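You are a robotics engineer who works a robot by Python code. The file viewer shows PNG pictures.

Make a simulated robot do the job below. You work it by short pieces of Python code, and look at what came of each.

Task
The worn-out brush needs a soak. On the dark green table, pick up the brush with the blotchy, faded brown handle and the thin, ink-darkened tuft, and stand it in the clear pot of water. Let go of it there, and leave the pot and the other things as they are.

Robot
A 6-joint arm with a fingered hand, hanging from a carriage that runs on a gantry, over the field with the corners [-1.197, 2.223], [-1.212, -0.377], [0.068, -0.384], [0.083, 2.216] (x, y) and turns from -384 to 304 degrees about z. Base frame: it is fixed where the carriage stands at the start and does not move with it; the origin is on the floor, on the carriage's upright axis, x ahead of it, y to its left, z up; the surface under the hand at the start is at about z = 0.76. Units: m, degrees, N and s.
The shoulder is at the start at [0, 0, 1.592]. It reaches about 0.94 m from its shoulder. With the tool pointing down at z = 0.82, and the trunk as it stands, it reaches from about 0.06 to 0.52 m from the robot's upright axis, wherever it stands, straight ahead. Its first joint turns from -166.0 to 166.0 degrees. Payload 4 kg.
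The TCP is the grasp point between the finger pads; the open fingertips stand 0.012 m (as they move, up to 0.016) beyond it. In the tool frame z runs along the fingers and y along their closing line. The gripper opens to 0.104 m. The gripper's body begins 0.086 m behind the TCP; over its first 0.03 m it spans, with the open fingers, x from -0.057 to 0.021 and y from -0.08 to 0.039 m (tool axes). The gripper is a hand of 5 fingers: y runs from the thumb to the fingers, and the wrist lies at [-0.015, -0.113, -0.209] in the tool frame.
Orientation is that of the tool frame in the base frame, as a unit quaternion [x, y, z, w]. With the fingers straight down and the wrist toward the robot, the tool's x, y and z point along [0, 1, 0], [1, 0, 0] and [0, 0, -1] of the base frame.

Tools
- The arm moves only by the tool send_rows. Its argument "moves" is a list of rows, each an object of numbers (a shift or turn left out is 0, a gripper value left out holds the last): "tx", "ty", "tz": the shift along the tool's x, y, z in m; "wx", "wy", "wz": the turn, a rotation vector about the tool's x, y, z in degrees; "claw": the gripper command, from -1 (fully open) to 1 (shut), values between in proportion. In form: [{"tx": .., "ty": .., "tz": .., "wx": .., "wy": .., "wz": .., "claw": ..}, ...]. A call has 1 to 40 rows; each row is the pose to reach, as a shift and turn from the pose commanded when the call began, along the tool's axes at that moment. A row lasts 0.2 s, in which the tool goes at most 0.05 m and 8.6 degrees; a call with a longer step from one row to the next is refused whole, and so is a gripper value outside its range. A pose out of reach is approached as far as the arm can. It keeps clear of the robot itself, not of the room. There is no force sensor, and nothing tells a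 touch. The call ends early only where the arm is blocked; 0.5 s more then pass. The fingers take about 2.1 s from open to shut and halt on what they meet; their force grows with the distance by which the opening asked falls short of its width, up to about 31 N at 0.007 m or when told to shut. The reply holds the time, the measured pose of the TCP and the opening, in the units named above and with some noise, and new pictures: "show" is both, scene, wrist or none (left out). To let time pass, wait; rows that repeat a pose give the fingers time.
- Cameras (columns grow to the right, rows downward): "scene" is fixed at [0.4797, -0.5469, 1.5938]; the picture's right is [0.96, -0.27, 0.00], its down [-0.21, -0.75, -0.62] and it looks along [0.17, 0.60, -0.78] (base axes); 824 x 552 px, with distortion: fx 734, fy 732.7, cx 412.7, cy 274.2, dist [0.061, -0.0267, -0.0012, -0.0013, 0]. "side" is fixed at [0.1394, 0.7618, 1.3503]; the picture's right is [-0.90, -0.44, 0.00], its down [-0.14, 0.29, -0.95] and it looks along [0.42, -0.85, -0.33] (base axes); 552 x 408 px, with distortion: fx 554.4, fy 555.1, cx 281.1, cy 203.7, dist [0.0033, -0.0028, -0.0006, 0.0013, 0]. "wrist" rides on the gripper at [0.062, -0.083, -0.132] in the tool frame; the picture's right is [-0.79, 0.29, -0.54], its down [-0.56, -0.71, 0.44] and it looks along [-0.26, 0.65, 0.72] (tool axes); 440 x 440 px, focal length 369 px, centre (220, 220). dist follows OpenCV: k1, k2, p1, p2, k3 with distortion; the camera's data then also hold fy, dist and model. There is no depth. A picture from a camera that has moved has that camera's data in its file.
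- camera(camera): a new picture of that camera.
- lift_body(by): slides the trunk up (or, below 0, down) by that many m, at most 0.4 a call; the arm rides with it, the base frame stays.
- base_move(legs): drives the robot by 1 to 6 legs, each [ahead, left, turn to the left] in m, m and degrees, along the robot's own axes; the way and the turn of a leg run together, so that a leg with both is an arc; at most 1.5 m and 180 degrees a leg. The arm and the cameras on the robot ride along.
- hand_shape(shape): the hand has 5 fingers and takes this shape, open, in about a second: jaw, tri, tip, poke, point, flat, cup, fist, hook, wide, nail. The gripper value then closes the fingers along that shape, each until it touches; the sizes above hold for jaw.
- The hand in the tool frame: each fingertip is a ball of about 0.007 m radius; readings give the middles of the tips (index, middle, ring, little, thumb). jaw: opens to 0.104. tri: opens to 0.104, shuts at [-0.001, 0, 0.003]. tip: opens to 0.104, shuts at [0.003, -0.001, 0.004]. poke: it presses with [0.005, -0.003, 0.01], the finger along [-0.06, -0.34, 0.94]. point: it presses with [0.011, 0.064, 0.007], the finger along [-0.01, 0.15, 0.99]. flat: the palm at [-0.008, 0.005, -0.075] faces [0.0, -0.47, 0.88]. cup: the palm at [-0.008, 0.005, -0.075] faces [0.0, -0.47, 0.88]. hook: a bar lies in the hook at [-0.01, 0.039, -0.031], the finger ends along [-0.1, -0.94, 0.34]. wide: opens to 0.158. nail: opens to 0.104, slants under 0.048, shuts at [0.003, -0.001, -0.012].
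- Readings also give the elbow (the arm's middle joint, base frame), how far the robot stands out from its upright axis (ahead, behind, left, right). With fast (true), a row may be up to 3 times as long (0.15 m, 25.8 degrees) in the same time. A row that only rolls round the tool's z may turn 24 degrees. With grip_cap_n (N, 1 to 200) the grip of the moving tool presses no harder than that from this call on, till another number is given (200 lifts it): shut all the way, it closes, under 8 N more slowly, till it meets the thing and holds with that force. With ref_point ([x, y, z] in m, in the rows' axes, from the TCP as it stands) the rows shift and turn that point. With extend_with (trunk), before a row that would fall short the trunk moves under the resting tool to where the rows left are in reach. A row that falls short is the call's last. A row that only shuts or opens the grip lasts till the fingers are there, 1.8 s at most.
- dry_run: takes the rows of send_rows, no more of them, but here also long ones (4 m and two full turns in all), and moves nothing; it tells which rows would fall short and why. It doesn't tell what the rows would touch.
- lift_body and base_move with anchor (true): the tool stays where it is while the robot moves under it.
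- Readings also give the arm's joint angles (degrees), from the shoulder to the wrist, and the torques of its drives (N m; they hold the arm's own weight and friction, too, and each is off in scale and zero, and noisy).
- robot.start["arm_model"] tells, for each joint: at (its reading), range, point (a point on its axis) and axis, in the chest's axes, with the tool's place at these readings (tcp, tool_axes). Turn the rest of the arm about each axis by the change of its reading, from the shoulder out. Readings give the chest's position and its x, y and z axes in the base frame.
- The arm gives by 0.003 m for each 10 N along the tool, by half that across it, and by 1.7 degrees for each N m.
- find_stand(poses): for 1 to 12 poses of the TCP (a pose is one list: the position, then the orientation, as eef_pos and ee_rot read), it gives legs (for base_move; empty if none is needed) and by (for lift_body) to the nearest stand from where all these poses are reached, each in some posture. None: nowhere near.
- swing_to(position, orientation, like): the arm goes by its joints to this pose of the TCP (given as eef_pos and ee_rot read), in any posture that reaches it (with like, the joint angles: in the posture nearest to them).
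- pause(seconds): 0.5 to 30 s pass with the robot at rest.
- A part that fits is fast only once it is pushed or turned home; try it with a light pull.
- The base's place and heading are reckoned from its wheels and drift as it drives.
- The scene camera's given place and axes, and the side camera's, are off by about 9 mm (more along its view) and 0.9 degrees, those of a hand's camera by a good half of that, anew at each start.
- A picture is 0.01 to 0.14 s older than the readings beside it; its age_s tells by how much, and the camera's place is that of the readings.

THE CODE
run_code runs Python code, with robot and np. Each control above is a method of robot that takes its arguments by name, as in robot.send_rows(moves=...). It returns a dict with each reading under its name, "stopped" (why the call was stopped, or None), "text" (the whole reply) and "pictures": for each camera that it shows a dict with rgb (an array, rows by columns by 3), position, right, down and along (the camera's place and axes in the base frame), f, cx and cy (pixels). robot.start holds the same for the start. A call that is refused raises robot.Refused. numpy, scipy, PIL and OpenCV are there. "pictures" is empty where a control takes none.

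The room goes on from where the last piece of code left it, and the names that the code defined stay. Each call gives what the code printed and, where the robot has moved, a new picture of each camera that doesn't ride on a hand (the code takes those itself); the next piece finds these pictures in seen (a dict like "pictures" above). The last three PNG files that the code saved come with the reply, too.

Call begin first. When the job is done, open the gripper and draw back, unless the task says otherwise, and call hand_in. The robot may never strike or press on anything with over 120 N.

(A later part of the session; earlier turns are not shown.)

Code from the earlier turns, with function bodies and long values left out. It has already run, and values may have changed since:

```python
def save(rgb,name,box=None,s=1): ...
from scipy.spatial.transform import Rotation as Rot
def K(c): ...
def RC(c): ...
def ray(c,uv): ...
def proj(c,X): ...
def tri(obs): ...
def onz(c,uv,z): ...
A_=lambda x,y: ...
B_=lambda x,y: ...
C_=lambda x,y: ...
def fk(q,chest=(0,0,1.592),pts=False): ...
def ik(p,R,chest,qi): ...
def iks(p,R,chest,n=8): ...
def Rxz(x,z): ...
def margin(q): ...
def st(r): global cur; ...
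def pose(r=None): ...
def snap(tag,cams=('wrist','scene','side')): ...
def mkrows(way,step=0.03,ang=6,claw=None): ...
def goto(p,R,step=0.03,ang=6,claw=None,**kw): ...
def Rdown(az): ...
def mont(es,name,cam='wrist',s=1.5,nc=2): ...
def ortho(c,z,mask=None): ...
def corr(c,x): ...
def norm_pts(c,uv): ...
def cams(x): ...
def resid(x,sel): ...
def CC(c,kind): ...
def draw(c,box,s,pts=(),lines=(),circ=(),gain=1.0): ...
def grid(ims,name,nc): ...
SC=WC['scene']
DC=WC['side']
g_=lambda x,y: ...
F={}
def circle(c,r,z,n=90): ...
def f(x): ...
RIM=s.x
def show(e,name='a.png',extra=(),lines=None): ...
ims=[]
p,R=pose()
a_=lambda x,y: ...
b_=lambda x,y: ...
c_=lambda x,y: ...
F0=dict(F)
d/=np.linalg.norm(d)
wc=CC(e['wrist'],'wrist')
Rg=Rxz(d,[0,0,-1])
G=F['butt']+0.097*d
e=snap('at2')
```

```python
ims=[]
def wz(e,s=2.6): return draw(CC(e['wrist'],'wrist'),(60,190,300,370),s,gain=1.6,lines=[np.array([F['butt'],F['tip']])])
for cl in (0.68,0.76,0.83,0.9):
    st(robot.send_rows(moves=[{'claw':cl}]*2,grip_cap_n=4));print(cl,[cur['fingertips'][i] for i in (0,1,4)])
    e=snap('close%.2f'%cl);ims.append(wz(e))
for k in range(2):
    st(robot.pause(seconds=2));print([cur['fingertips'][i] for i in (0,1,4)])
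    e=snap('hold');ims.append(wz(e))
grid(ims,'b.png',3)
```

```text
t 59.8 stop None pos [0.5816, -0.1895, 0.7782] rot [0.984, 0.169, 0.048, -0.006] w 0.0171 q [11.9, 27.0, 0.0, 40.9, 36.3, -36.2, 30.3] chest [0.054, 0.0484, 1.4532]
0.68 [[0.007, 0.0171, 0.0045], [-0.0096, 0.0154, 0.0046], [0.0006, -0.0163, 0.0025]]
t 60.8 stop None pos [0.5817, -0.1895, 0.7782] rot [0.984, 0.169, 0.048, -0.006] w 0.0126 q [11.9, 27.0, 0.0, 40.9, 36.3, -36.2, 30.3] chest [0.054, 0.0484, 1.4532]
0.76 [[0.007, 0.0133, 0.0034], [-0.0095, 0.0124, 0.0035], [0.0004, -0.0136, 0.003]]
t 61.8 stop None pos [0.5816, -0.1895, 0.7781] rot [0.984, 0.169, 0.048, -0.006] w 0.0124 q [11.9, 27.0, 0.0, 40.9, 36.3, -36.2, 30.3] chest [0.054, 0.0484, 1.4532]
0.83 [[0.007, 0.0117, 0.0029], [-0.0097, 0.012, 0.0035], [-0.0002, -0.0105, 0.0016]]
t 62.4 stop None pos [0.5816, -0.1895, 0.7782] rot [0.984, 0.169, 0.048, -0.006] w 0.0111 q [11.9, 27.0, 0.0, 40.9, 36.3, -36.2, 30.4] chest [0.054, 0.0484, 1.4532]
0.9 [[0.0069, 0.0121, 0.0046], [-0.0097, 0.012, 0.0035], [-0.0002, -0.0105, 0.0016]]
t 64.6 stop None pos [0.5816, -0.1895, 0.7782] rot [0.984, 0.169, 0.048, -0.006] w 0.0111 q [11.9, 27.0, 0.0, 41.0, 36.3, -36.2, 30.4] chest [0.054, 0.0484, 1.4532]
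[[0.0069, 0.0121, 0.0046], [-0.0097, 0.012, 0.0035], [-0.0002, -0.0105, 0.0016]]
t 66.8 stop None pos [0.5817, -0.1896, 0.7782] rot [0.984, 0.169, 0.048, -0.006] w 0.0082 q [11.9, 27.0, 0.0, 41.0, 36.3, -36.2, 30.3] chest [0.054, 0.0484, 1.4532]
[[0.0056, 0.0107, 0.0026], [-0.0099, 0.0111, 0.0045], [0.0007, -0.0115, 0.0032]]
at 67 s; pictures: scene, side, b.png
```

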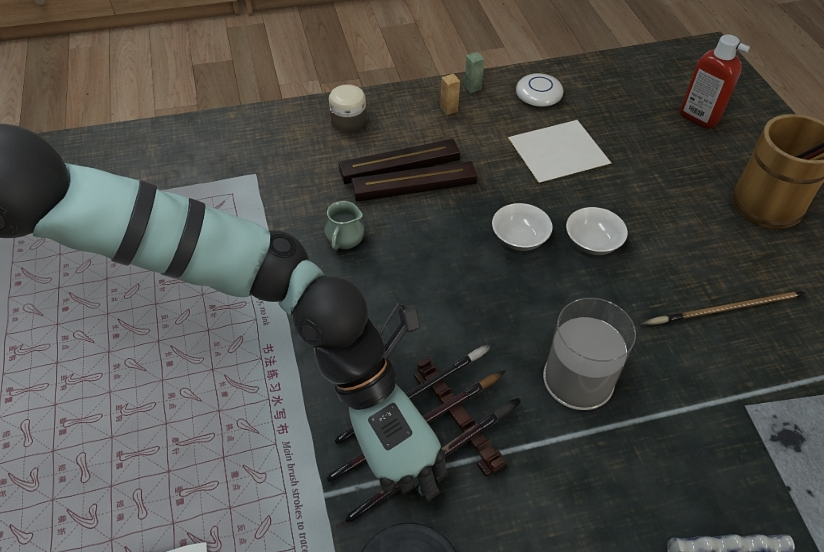

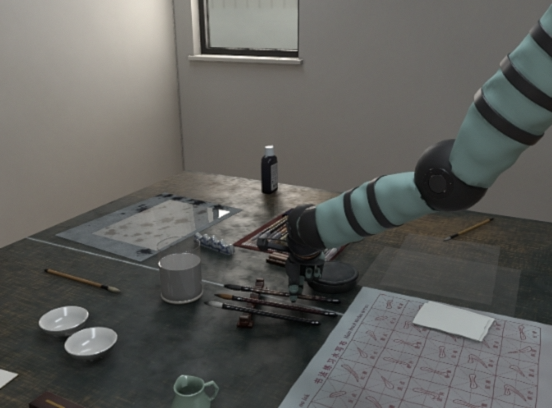

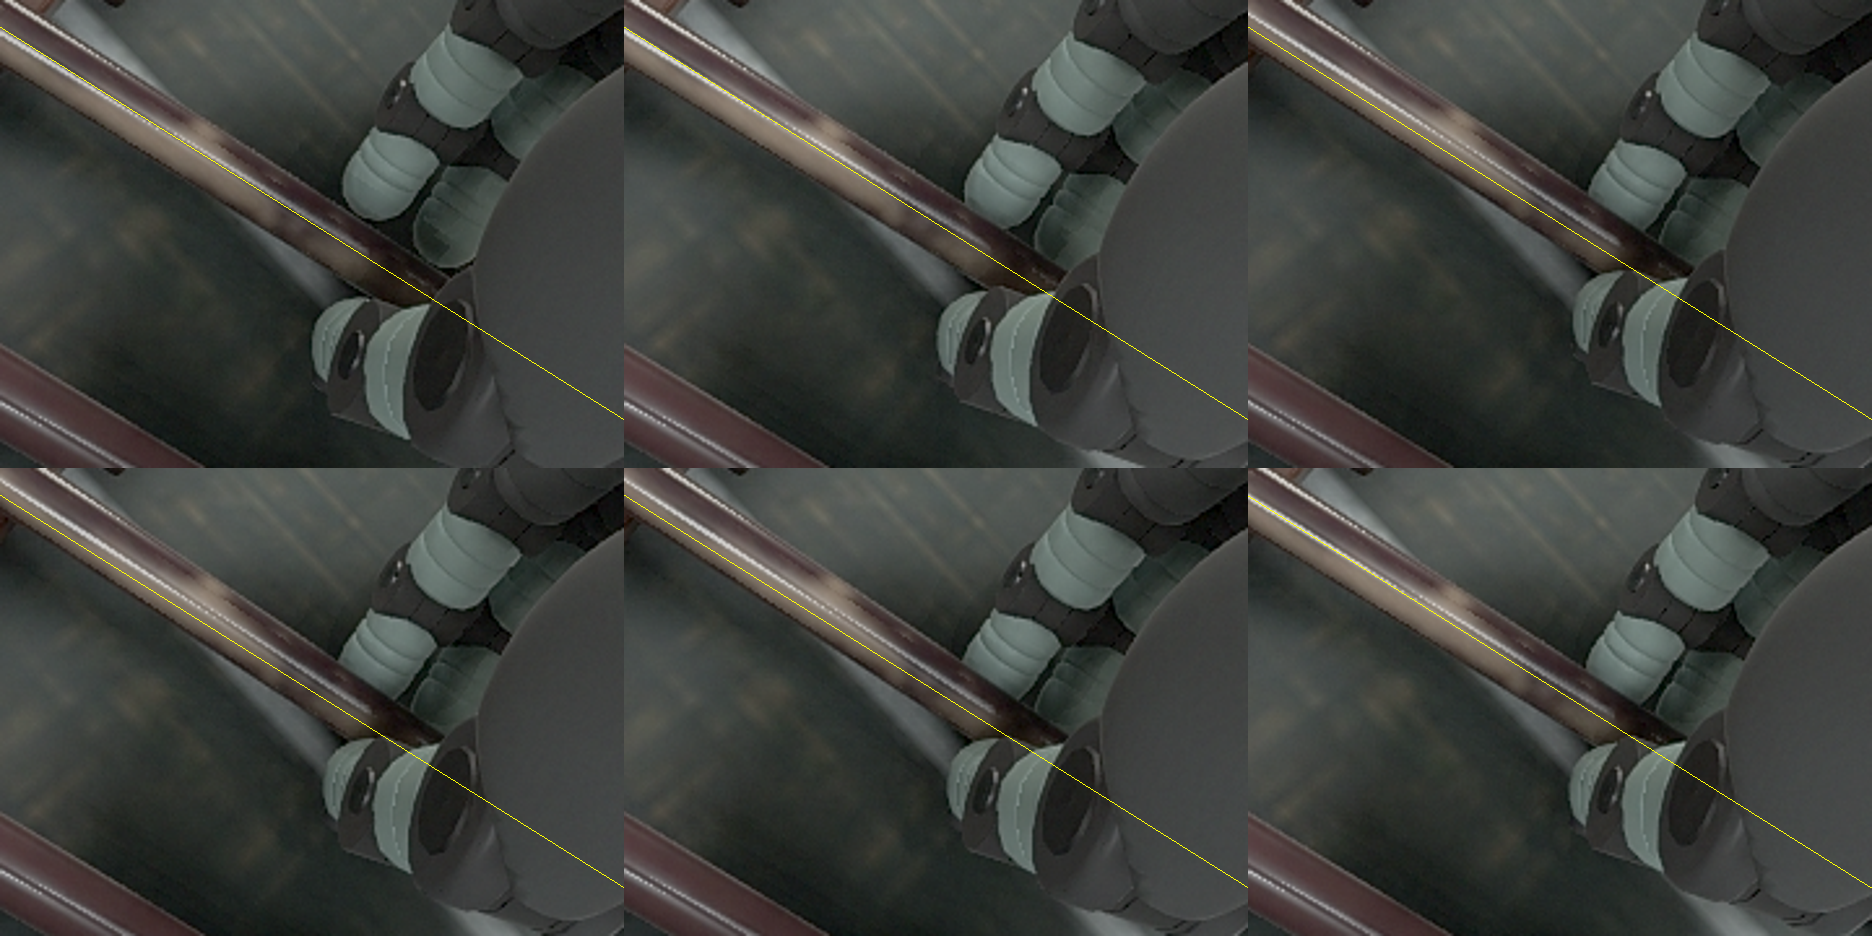

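```python
ims=[]
def wz(e,s=2.0): return draw(CC(e['wrist'],'wrist'),(0,130,300,370),s,gain=1.6)
def tipsr(): print([cur['fingertips'][i] for i in (0,1,4)])
e=snap('h0');ims.append(wz(e))
st(robot.pause(seconds=2));tipsr();e=snap('h1');ims.append(wz(e))
p,R=pose();goto(p+[0,0,0.012],R,step=0.004);tipsr();e=snap('l0');ims.append(wz(e))
for k in range(3):
    st(robot.pause(seconds=2));tipsr();e=snap('l%d'%(k+1));ims.append(wz(e))
grid(ims,'b.png',3)
draw(CC(e['side'],'side'),(215,250,355,320),9,gain=1.6).save('a.png')
```

```text
t 71.7 stop None pos [0.5817, -0.1895, 0.7783] rot [0.984, 0.169, 0.048, -0.006] w 0.0069 q [11.9, 27.0, 0.0, 41.0, 36.3, -36.2, 30.3] chest [0.054, 0.0484, 1.4532]
[[0.007, 0.0107, 0.0039], [-0.0098, 0.0106, 0.0032], [0.0007, -0.0115, 0.0032]]
t 73.1 stop None pos [0.5819, -0.1905, 0.789] rot [0.984, 0.169, 0.048, -0.006] w 0.0073 q [11.8, 26.0, 0.0, 45.0, 37.8, -38.6, 28.1] chest [0.054, 0.0484, 1.4532]
   err [ 0.0002 -0.001  -0.0013] 0.0
[[0.0055, 0.0118, 0.0044], [-0.0102, 0.0106, 0.0038], [-0.0005, -0.0103, 0.0031]]
t 75.1 stop None pos [0.5819, -0.1906, 0.7889] rot [0.984, 0.169, 0.048, -0.006] w 0.0069 q [11.8, 26.0, 0.0, 44.9, 37.8, -38.6, 28.2] chest [0.054, 0.0484, 1.4532]
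[[0.0055, 0.0118, 0.0044], [-0.0099, 0.012, 0.0038], [0.0015, -0.0104, 0.0033]]
t 77.1 stop None pos [0.5819, -0.1906, 0.7889] rot [0.984, 0.169, 0.048, -0.006] w 0.0073 q [11.8, 26.0, 0.0, 44.9, 37.8, -38.6, 28.2] chest [0.054, 0.0484, 1.4532]
[[0.0055, 0.0118, 0.0044], [-0.0103, 0.0111, 0.0033], [0.0007, -0.0096, 0.0028]]
t 79.1 stop None pos [0.5819, -0.1906, 0.7889] rot [0.984, 0.169, 0.048, -0.006] w 0.0063 q [11.8, 26.0, 0.0, 44.9, 37.8, -38.6, 28.2] chest [0.054, 0.0484, 1.4532]
[[0.0059, 0.0114, 0.004], [-0.0103, 0.0111, 0.0033], [-0.0005, -0.01, 0.0034]]
at 79 s; pictures: scene, side, b.png, a.png
```

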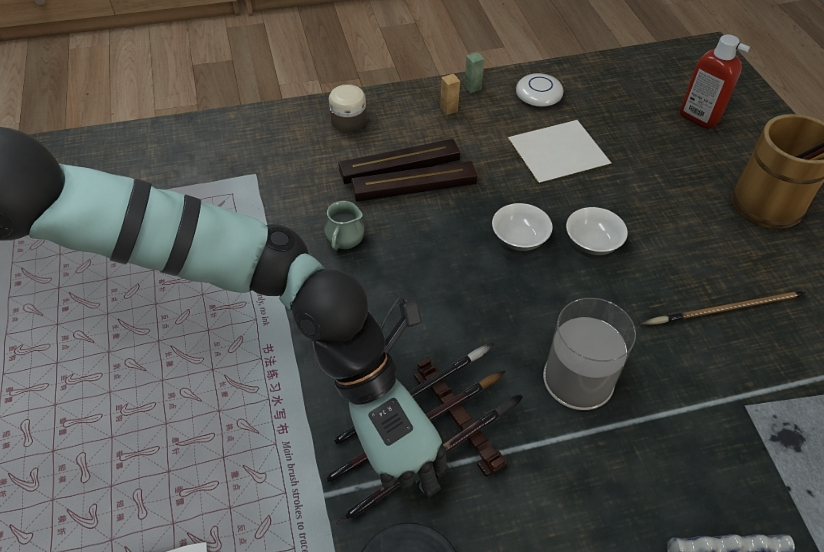

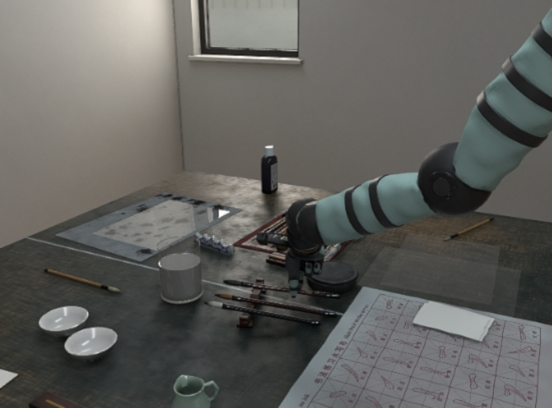

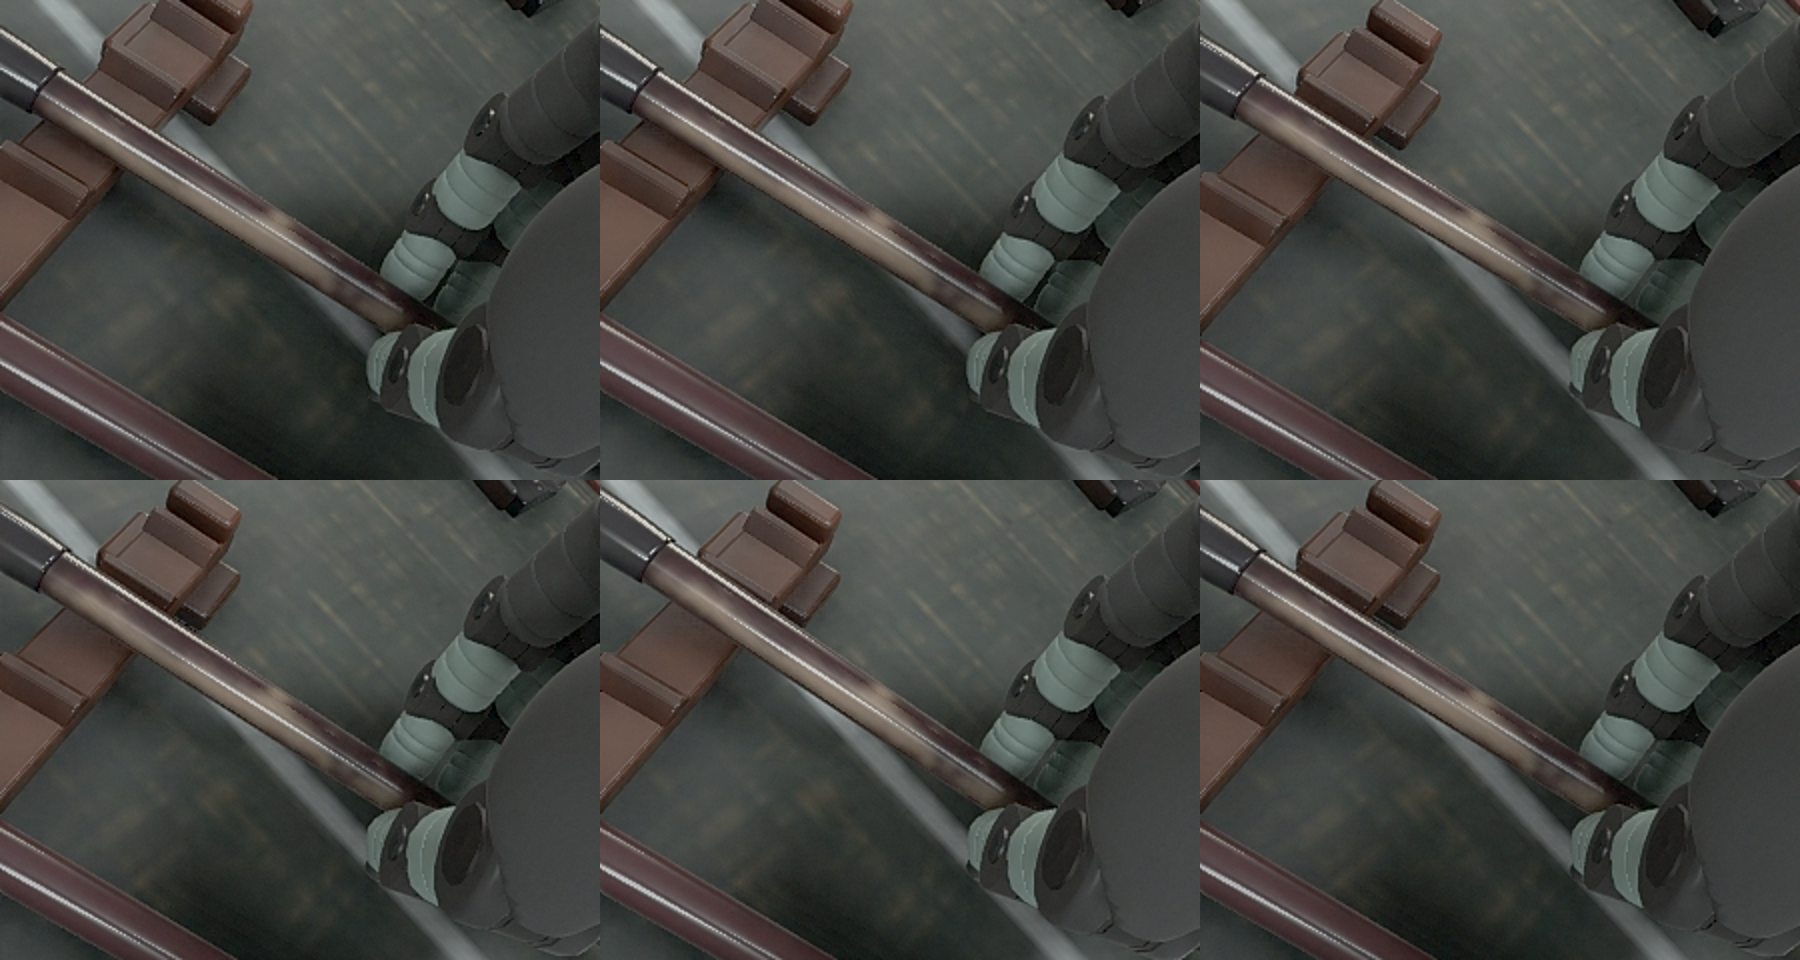

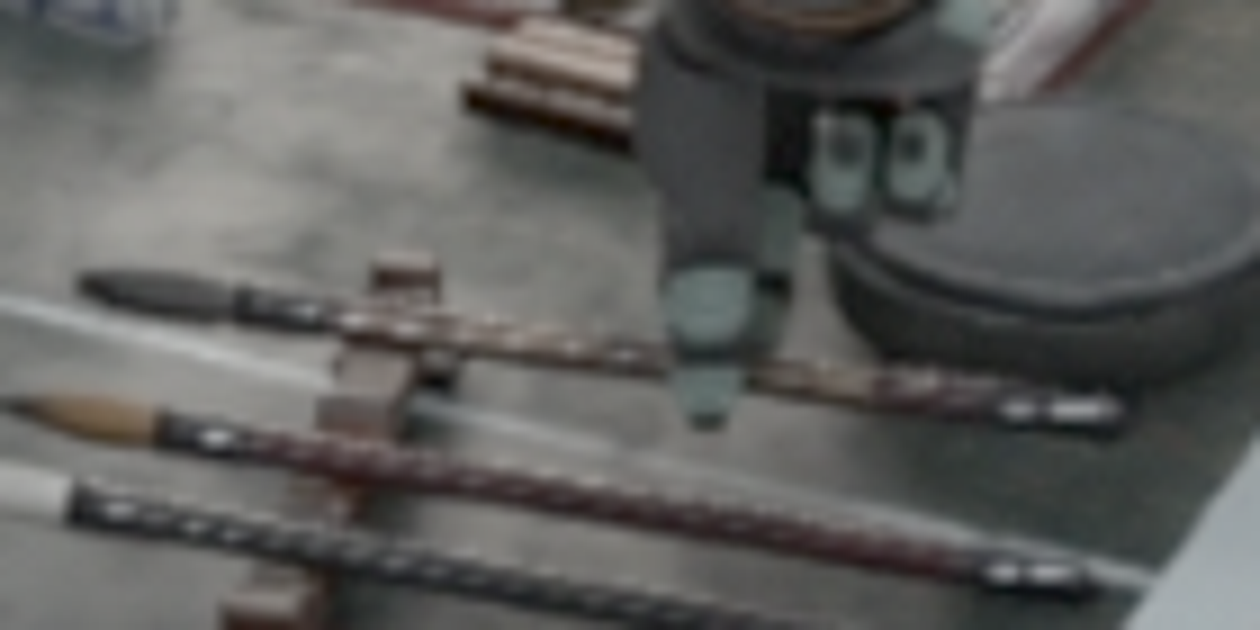

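```python
p,R=pose()
tipT=np.array([0.153,0,0.003])
def Rlean(th,az=-35):
    h=np.array([np.cos(np.radians(az)),np.sin(np.radians(az)),0]);t=np.radians(th)
    return Rxz(-np.sin(t)*h+[0,0,-np.cos(t)],h),h
Rv,hz=Rlean(10)
way=[(np.array([0.585,-0.19,0.86]),R),(np.array([0.70,-0.17,1.05]),Rv)]
def check(way,ch,q=None,p0=None,R0=None,n=8):
    q=q if q is not None else cur['joint angles']
    pa,Ra=pose() if p0 is None else (p0,R0)
    for pb,Rb in way:
        rv=Rot.from_matrix(Ra.T@Rb).as_rotvec()
        for s in np.linspace(0,1,n+1)[1:]:
            pp=pa+(pb-pa)*s;RR=Ra@Rot.from_rotvec(rv*s).as_matrix()
            q,er=ik(pp,RR,ch,q);t=pp+RR@tipT
            print(np.round(q),round(er,4),'tip',t.round(3),'r',np.hypot(*(t[:2]-RIM[:2])).round(3))
        pa,Ra=pb,Rb
    return q
q=check(way,cur['chest position'],n=6)
POT=np.array([RIM[0],RIM[1],0])
Rf,_=Rlean(24)
for cz in (1.36,1.32,1.28):
    for RR,tp in ((Rv,POT+[0,0,0.90]),(Rv,POT+[0,0,0.80]),(Rf,POT-0.02*hz+[0,0,0.765])):
        qq,er=ik(tp-RR@tipT,RR,(0.054,0.048,cz),q);print(cz,np.round(qq),round(er,4))
```

```text
[ 11.  25.   0.  49.  39. -41.  26.] 0.0 tip [ 0.726 -0.14   0.813] r 0.096
[ 11.  24.   0.  52.  41. -43.  24.] 0.0 tip [ 0.727 -0.139  0.824] r 0.095
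[ 11.  24.   0.  55.  43. -45.  21.] 0.0 tip [ 0.727 -0.139  0.836] r 0.095
[ 11.  24.   0.  58.  45. -47.  19.] 0.0 tip [ 0.728 -0.139  0.848] r 0.094
[ 10.  23.   0.  60.  47. -48.  16.] 0.0 tip [ 0.728 -0.139  0.86 ] r 0.094
[ 10.  23.   0.  63.  49. -50.  14.] 0.0 tip [ 0.729 -0.139  0.872] r 0.093
[  6.  21.   0.  67.  51. -38.  -4.] 0.0 tip [ 0.728 -0.098  0.877] r 0.093
[  4.  17.   0.  73.  44. -27. -19.] 0.0 tip [ 0.717 -0.072  0.875] r 0.11
[  7.  13.   0.  78.  32. -17. -35.] 0.0 tip [ 0.701 -0.067  0.87 ] r 0.127
[ 13.  10.   0.  82.  13. -12. -51.] 0.0 tip [ 0.686 -0.082  0.869] r 0.137
[ 22.  11.   0.  83. -10. -11. -66.] 0.0 tip [ 0.678 -0.113  0.878] r 0.141
[ 31.  16.   0.  80. -34. -13. -80.] 0.0 tip [ 0.681 -0.156  0.899] r 0.144
1.36 [ 18.  36.   0.  65. -22. -18. -80.] 0.0
1.36 [ 18.  38.   0.  43. -20.   0. -87.] 0.0
1.36 [ 19.  54.   0.  13. -22.   3. -84.] 0.0033
1.32 [ 18.  37.   0.  70. -23. -24. -77.] 0.0
1.32 [ 18.  36.   0.  53. -21.  -8. -84.] 0.0
1.32 [ 19.  46.   0.  37. -23. -12. -78.] 0.0
1.28 [ 19.  39.   0.  74. -24. -29. -75.] 0.0
1.28 [ 18.  36.   0.  61. -21. -15. -81.] 0.0
1.28 [ 20.  44.   0.  48. -24. -20. -74.] 0.0
at 79 s; pictures: none, as the robot has not moved
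```

```python
ims=[]
goto(way[0][0],way[0][1],step=0.012);tipsr();e=snap('up');ims.append(wz(e))
rv=Rot.from_matrix(R.T@Rv).as_rotvec()
pm=(way[0][0]+way[1][0])/2;Rm=R@Rot.from_rotvec(rv/2).as_matrix()
goto(pm,Rm,step=0.015,ang=4.5);tipsr();e=snap('mid');ims.append(wz(e))
if cur['gripper_width']>0.004:
    goto(way[1][0],Rv,step=0.015,ang=4.5);tipsr();e=snap('vert');ims.append(wz(e))
grid(ims,'b.png',3)
```

```text
t 81.0 stop None pos [0.5847, -0.1893, 0.8599] rot [0.984, 0.169, 0.048, -0.006] w 0.0078 q [10.2, 23.4, 0.0, 63.0, 49.7, -50.1, 13.5] chest [0.054, 0.0484, 1.4532]
   err [-0.0003  0.0007 -0.0001] 0.0
[[0.0059, 0.0114, 0.004], [-0.0103, 0.0111, 0.0033], [-0.0004, -0.0091, 0.0031]]
t 84.8 stop None pos [0.6438, -0.179, 0.9561] rot [0.74, 0.552, -0.09, 0.374] w 0.0081 q [6.9, 12.7, 0.0, 78.0, 31.1, -17.3, -35.1] chest [0.0539, 0.0484, 1.4532]
   err [0.0013 0.001  0.0011] 0.52
[[0.0059, 0.0114, 0.004], [-0.0103, 0.0111, 0.0033], [-0.0002, -0.011, 0.0027]]
t 88.5 stop None pos [0.7, -0.1689, 1.0487] rot [0.231, 0.733, -0.191, 0.611] w 0.0066 q [30.9, 16.7, 0.0, 79.8, -34.2, -13.6, -79.9] chest [0.0539, 0.0484, 1.4532]
   err [ 0.      0.0011 -0.0013] 0.45
[[0.0059, 0.0114, 0.004], [-0.0103, 0.0111, 0.0033], [-0.0015, -0.0117, 0.0032]]
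at 88 s; pictures: scene, side, b.png
```

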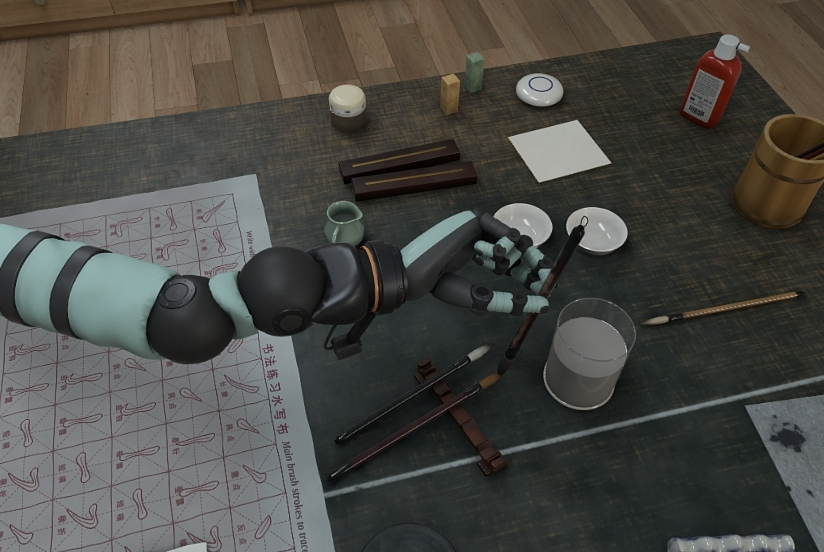

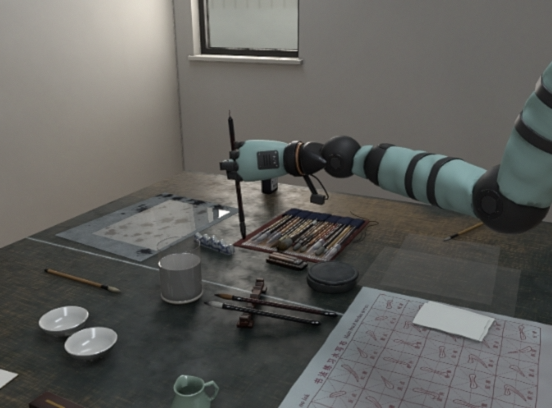

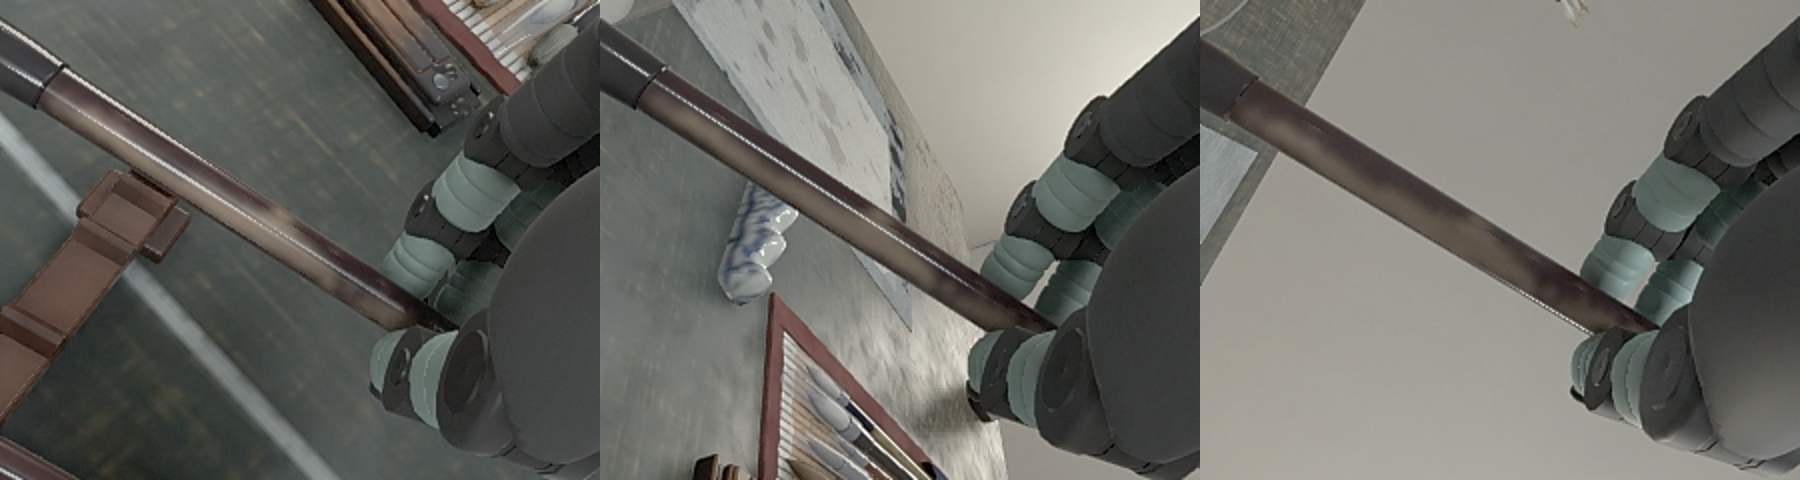

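```python
X,er=tri([(SC,(500.5,374)),(DC,(243.5,238))]);p,R=pose();print(R.T@(X-p),er)
Xb,er=tri([(SC,(581.5,226)),(DC,(230,117))]);print(R.T@(Xb-p),er)
tgt=POT+[0,0,0.905]-Rv@tipT
print(ik(tgt,Rv,cur['chest position'],cur['joint angles']))
def view(e,name='a.png',tip=None):
    tp=e['p']+e['R']@tipT
    L=[circle(RIM,RIM[3],RIM[2])]
    grid([draw(CC(e['scene'],'scene'),(480,200,760,430),3.2,pts=[tp],gain=1.5),draw(CC(e['side'],'side'),(110,110,290,320),3.6,pts=[tp],gain=1.5)],name,2)
t=robot.dry_run(moves=mkrows([(tgt,Rv)],0.015))['text'];print(t)
if t.startswith('every'):
    goto(tgt,Rv,step=0.015);tipsr();e=snap('over');view(e);wz(e).save('b.png')
```

```text
[ 0.1529 -0.0024  0.0078] [0.0008, 0.0008]
[-0.098   0.0028  0.0028] [0.001, 0.001]
(array([ 18.2256,  37.7195,   0.    ,  46.1219, -20.4499,  -2.2051,
       -86.1125]), np.float64(5.6282387525026134e-08))
every row is in reach
fingertips at the last pose, as now bent (base frame): [[0.847, -0.124, 1.051], [0.849, -0.125, 1.066], [0.79, -0.103, 1.094], [0.785, -0.103, 1.11], [0.835, -0.142, 1.058]]
t 90.9 stop None pos [0.8377, -0.1289, 1.0571] rot [0.231, 0.731, -0.196, 0.612] w 0.0079 q [18.4, 37.7, 0.0, 46.5, -20.4, -2.7, -86.0] chest [0.0539, 0.0484, 1.4532]
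   err [-0.0007 -0.0004  0.0009] 0.34
[[0.0059, 0.0114, 0.004], [-0.0106, 0.0117, 0.0031], [0.0015, -0.0109, 0.003]]
at 91 s; pictures: scene, side, a.png, b.png
```

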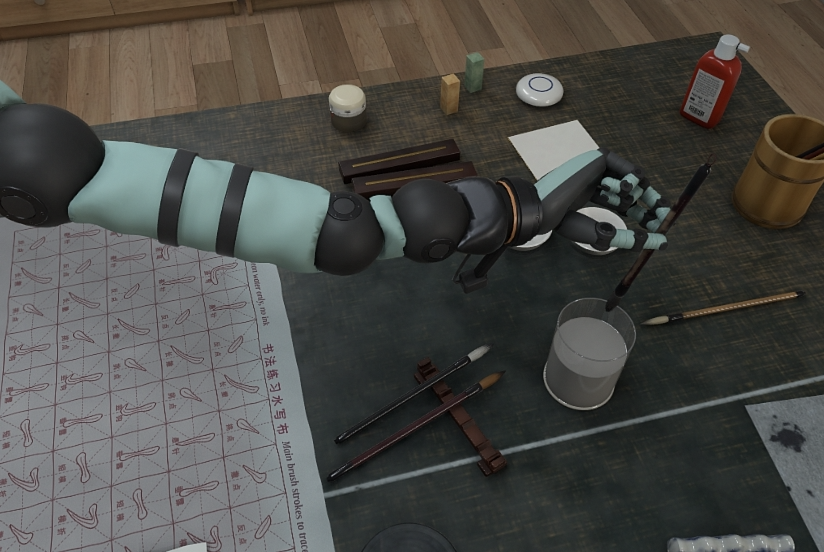

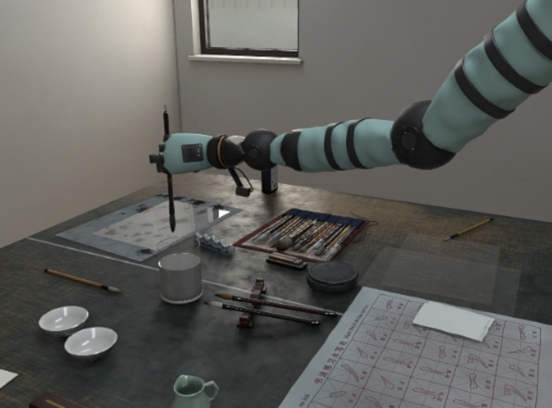

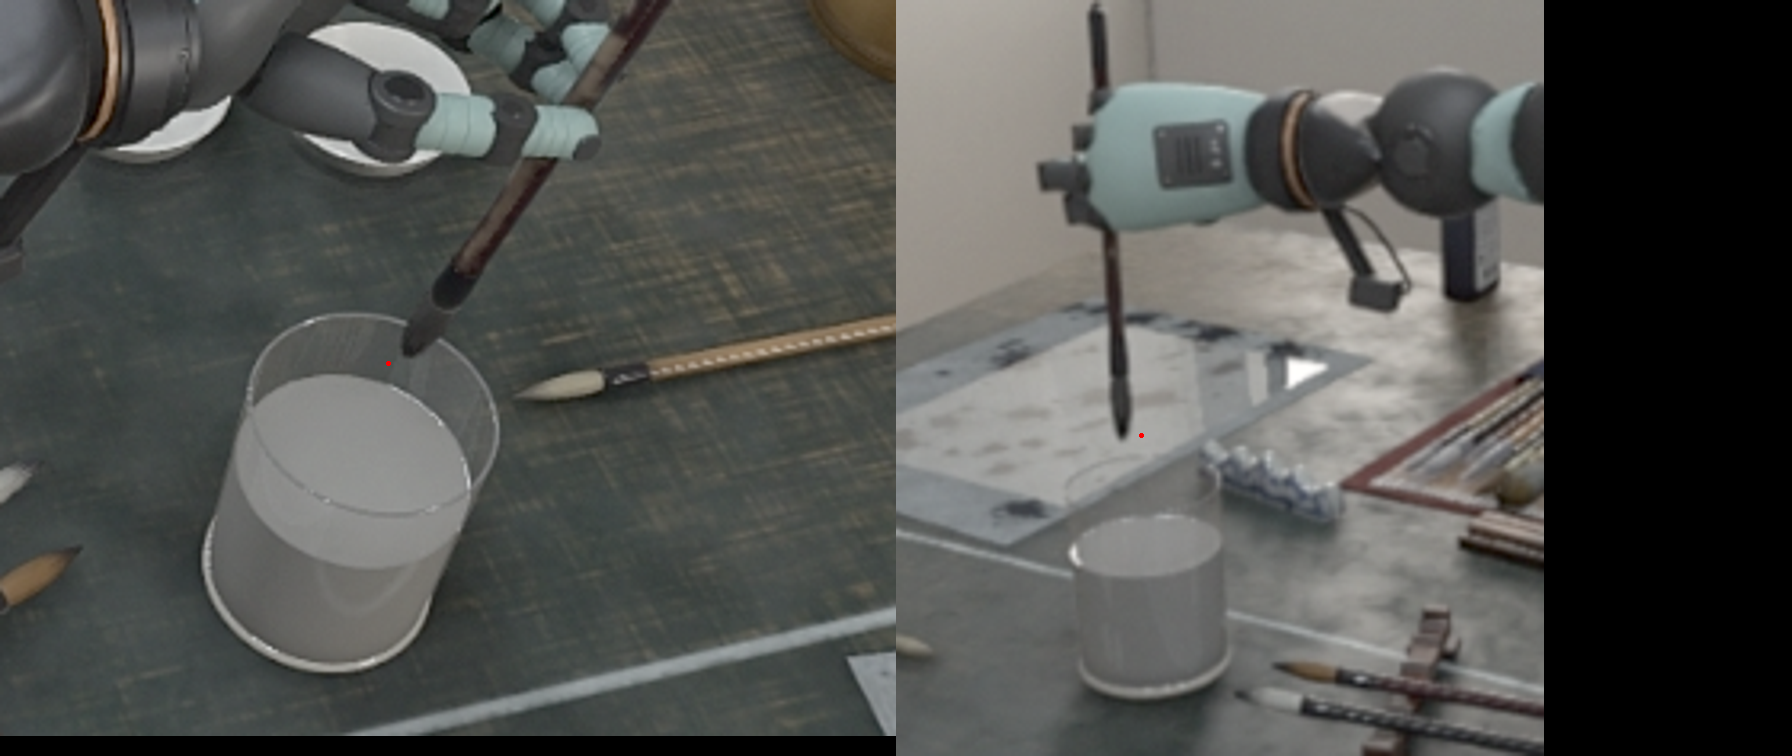

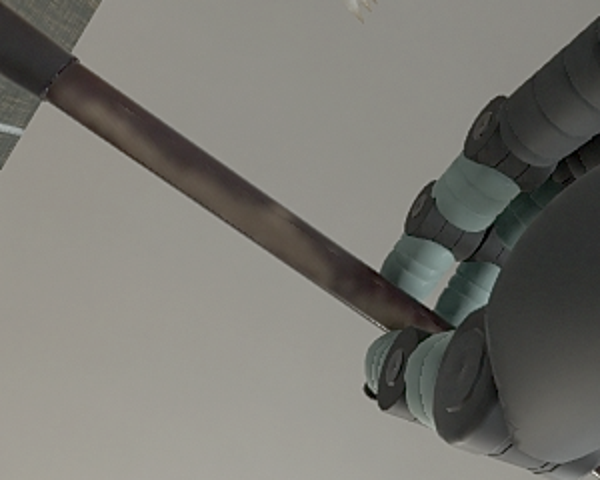

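```python
X,er=tri([(SC,(480+408/3.2-.5,200+355/3.2-.5)),(DC,(110+(1123-896)/3.6-.5,110+438/3.6-.5))]);p,R=pose();print(X,R.T@(X-p),er)
tipT=np.array([0.153,0.002,0.009])
st(robot.lift_body(by=-0.15,anchor=True));tipsr()
goto(POT+[0,0,0.885]-Rv@tipT,Rv,step=0.008)
goto(POT-0.004*hz+[0,0,0.835]-Rv@tipT,Rv,step=0.01)
tipsr();e=snap('dip');view(e);wz(e).save('b.png')
```

```text
[ 0.8281 -0.1119  0.9038] [0.154  0.009  0.0094] [0.0007, 0.0007]
t 93.8 stop None pos [0.838, -0.1287, 1.0573] rot [0.231, 0.729, -0.195, 0.614] w 0.008 q [18.8, 38.2, 0.0, 72.1, -23.4, -26.6, -76.1] chest [0.0539, 0.0489, 1.3049]
[[0.0059, 0.0114, 0.004], [-0.0091, 0.0113, 0.0037], [-0.0011, -0.01, 0.0024]]
t 94.9 stop None pos [0.8338, -0.1295, 1.0364] rot [0.232, 0.731, -0.195, 0.611] w 0.0079 q [18.8, 36.7, 0.0, 71.6, -23.0, -25.2, -76.8] chest [0.054, 0.0489, 1.3049]
   err [ 0.0014 -0.0027 -0.0008] 0.36
t 96.2 stop None pos [0.8274, -0.1232, 0.9884] rot [0.228, 0.73, -0.192, 0.615] w 0.0079 q [18.4, 34.2, 0.0, 66.8, -22.0, -18.0, -79.9] chest [0.0537, 0.049, 1.3049]
   err [-0.0017  0.0013  0.0012] 0.39
[[0.0059, 0.0114, 0.004], [-0.0091, 0.0113, 0.0037], [-0.0002, -0.0113, 0.003]]
at 96 s; pictures: scene, side, a.png, b.png
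```

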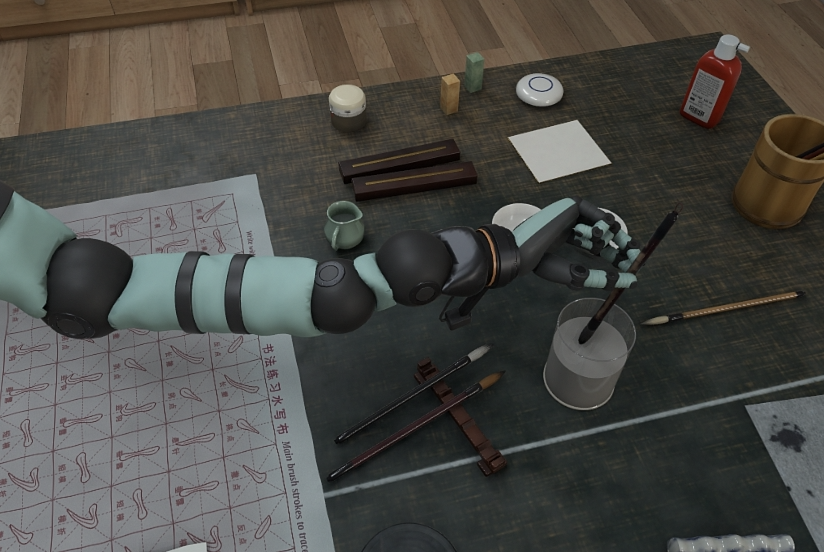

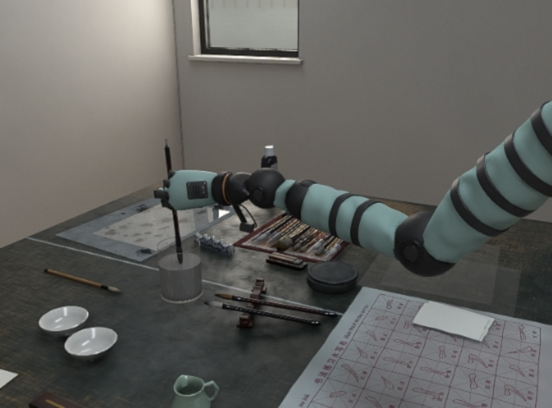

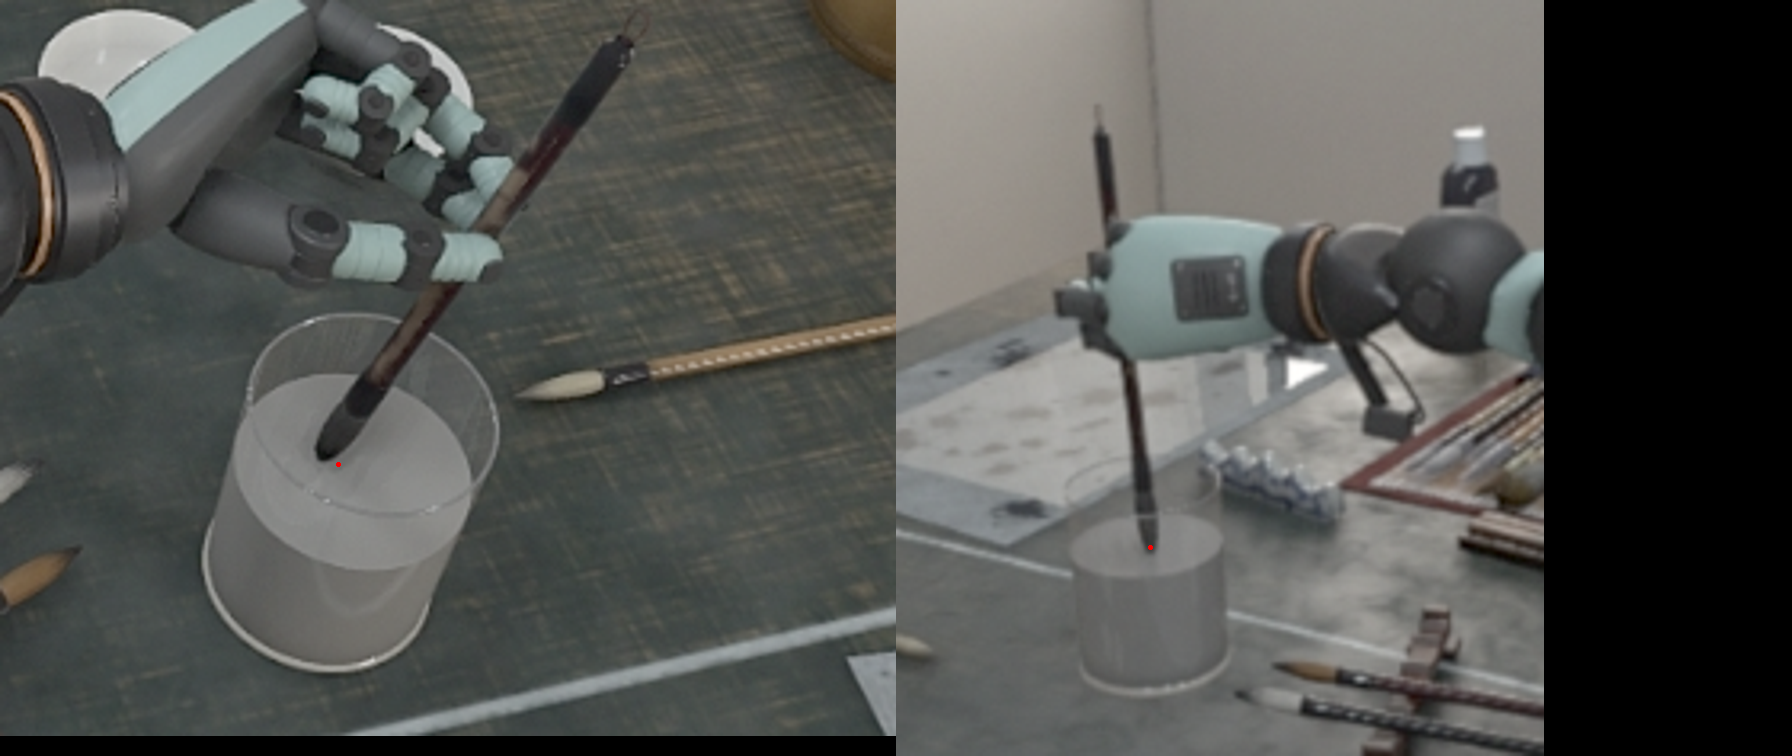

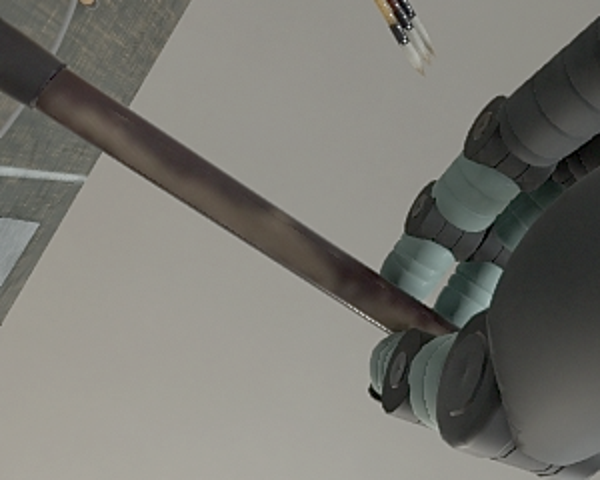

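```python
X,er=tri([(SC,(480+322/3.2-.5,200+458/3.2-.5)),(DC,(110+(1151-896)/3.6-.5,110+552/3.6-.5))]);p,R=pose();print(X,R.T@(X-p),er)
tipT=np.array([0.153,0.002,0.004])
R18,_=Rlean(18);Rf,_=Rlean(23)
goto(POT-0.012*hz+[0,0,0.805]-R18@tipT,R18,step=0.008,ang=2.5)
goto(POT-0.018*hz+[0,0,0.778]-Rf@tipT,Rf,step=0.006,ang=2)
tipsr();e=snap('low');view(e);wz(e).save('b.png')
print(e['p']+e['tips']@e['R'].T)
```

```text
[ 0.8102 -0.107   0.8359] [0.1542 0.0035 0.0029] [0.0005, 0.0005]
t 97.9 stop None pos [0.844, -0.135, 0.9519] rot [0.245, 0.772, -0.176, 0.56] w 0.0071 q [19.4, 39.8, 0.0, 55.4, -23.3, -19.2, -76.7] chest [0.0538, 0.049, 1.3049]
   err [ 0.0003 -0.0003  0.0002] 0.23
t 99.5 stop None pos [0.8496, -0.1384, 0.92] rot [0.253, 0.795, -0.166, 0.526] w 0.0075 q [19.8, 43.3, 0.0, 46.1, -23.8, -17.7, -75.8] chest [0.0538, 0.0489, 1.3049]
   err [ 0.0005  0.0001 -0.0004] 0.26
[[0.0059, 0.0114, 0.004], [-0.0106, 0.0107, 0.0037], [-0.0007, -0.0106, 0.0027]]
[[ 0.8573 -0.1299  0.913 ]
 [ 0.8619 -0.134   0.9283]
 [ 0.8084 -0.1155  0.9695]
 [ 0.8076 -0.118   0.9854]
 [ 0.8457 -0.1486  0.9196]]
at 99 s; pictures: scene, side, a.png, b.png
```

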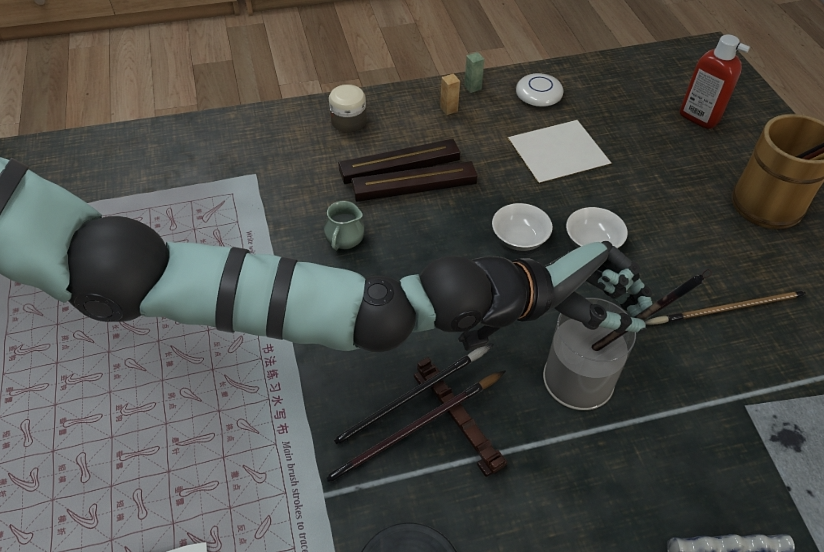

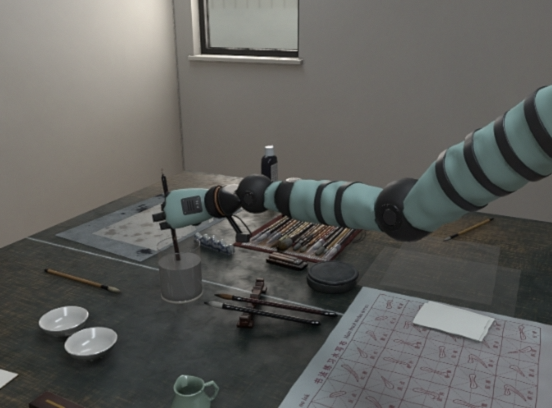

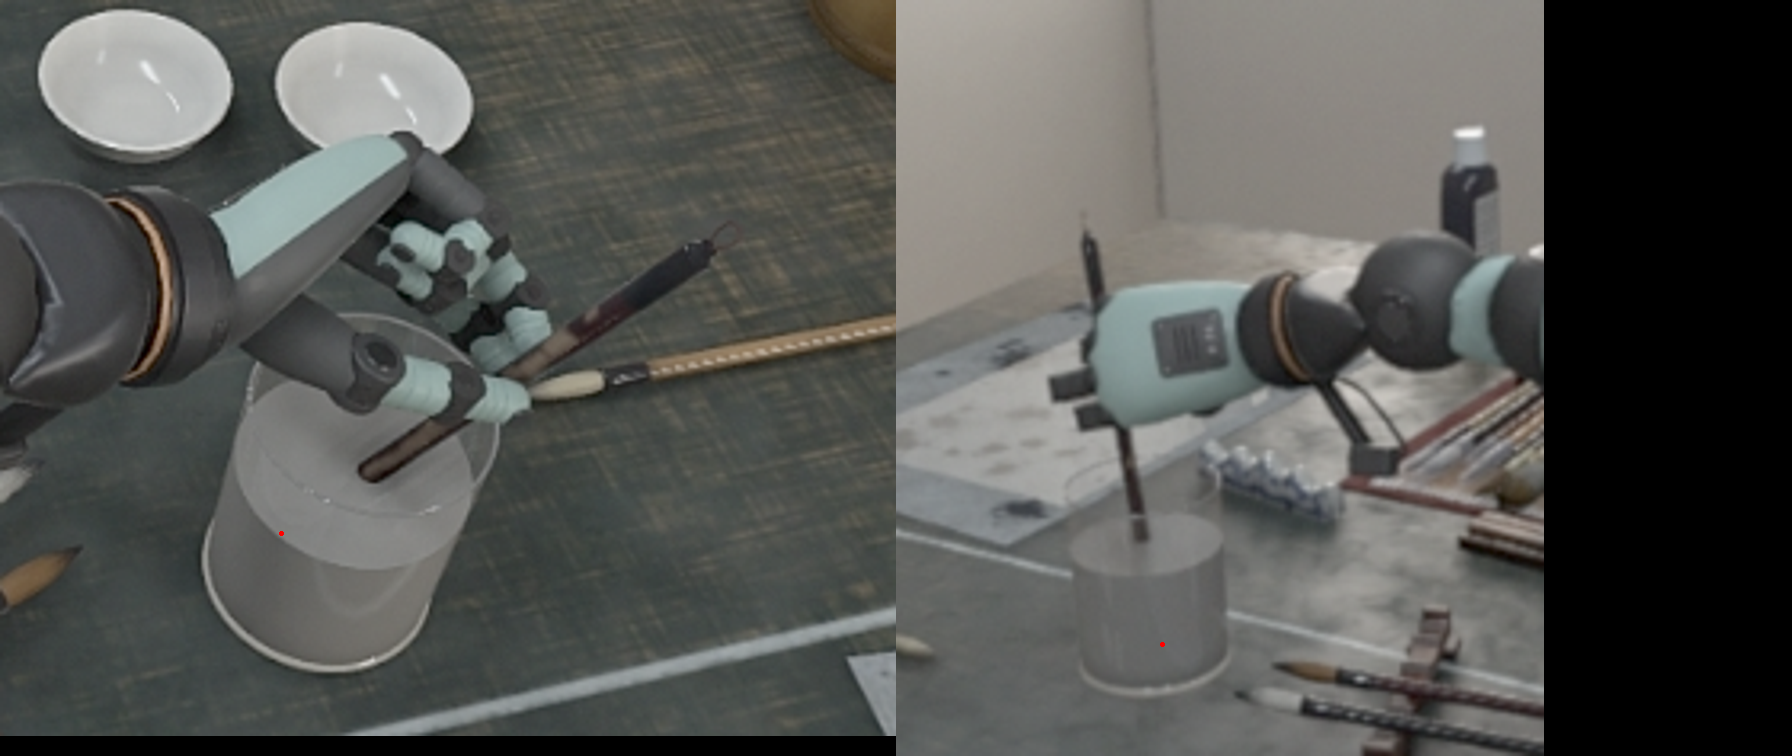

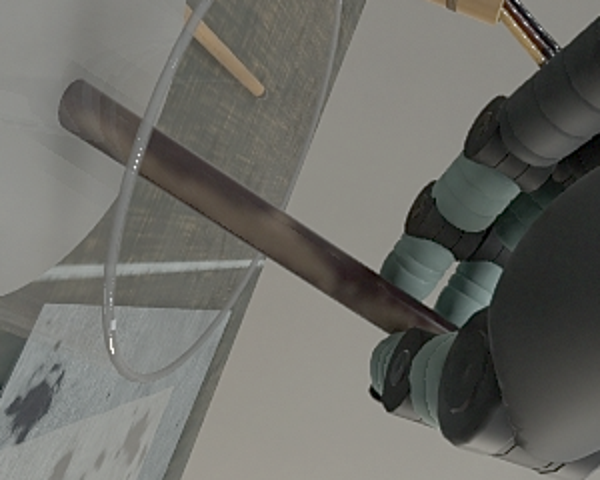

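```python
goto(POT-0.015*hz+[0,0,0.766]-Rf@tipT,Rf,step=0.003,ang=2)
tipsr();e=snap('bottom');ims=[wz(e)]
for cl in (0.74,0.62,0.45):
    st(robot.send_rows(moves=[{'claw':cl}]*2));tipsr()
    e=snap('rel%.2f'%cl);ims.append(wz(e))
st(robot.pause(seconds=1.5));e=snap('rel');ims.append(wz(e))
grid(ims,'b.png',3);view(e)
```

```text
t 100.7 stop None pos [0.8517, -0.1416, 0.9091] rot [0.246, 0.797, -0.168, 0.526] w 0.0072 q [20.0, 44.7, 0.0, 41.3, -24.0, -14.8, -77.7] chest [0.0539, 0.0489, 1.3049]
   err [ 0.0002 -0.0014  0.0007] 0.62
[[0.0059, 0.0114, 0.004], [-0.0106, 0.0107, 0.0037], [0.0001, -0.0112, 0.0029]]
t 102.1 stop None pos [0.8516, -0.1414, 0.909] rot [0.246, 0.797, -0.168, 0.526] w 0.013 q [20.0, 44.7, 0.0, 41.4, -24.0, -14.8, -77.7] chest [0.0539, 0.0489, 1.3049]
[[0.0069, 0.0143, 0.0041], [-0.0104, 0.0142, 0.0038], [-0.0002, -0.015, 0.0029]]
t 102.9 stop None pos [0.8516, -0.1414, 0.909] rot [0.246, 0.797, -0.168, 0.526] w 0.0183 q [20.0, 44.7, 0.0, 41.4, -24.0, -14.8, -77.7] chest [0.0539, 0.0489, 1.3049]
[[0.0073, 0.0163, 0.0035], [-0.0093, 0.0166, 0.0039], [-0.0006, -0.0178, 0.0025]]
t 103.9 stop None pos [0.8516, -0.1414, 0.9091] rot [0.246, 0.797, -0.168, 0.526] w 0.0274 q [20.0, 44.7, 0.0, 41.4, -24.0, -14.8, -77.7] chest [0.0539, 0.0489, 1.3049]
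[[0.0066, 0.0217, 0.0043], [-0.0093, 0.0203, 0.0036], [-0.0014, -0.0215, 0.0033]]
t 105.4 stop None pos [0.8516, -0.1414, 0.9091] rot [0.246, 0.797, -0.168, 0.526] w 0.0274 q [20.0, 44.7, 0.0, 41.4, -24.0, -14.8, -77.7] chest [0.0539, 0.0489, 1.3049]
at 105 s; pictures: scene, side, b.png, a.png
```

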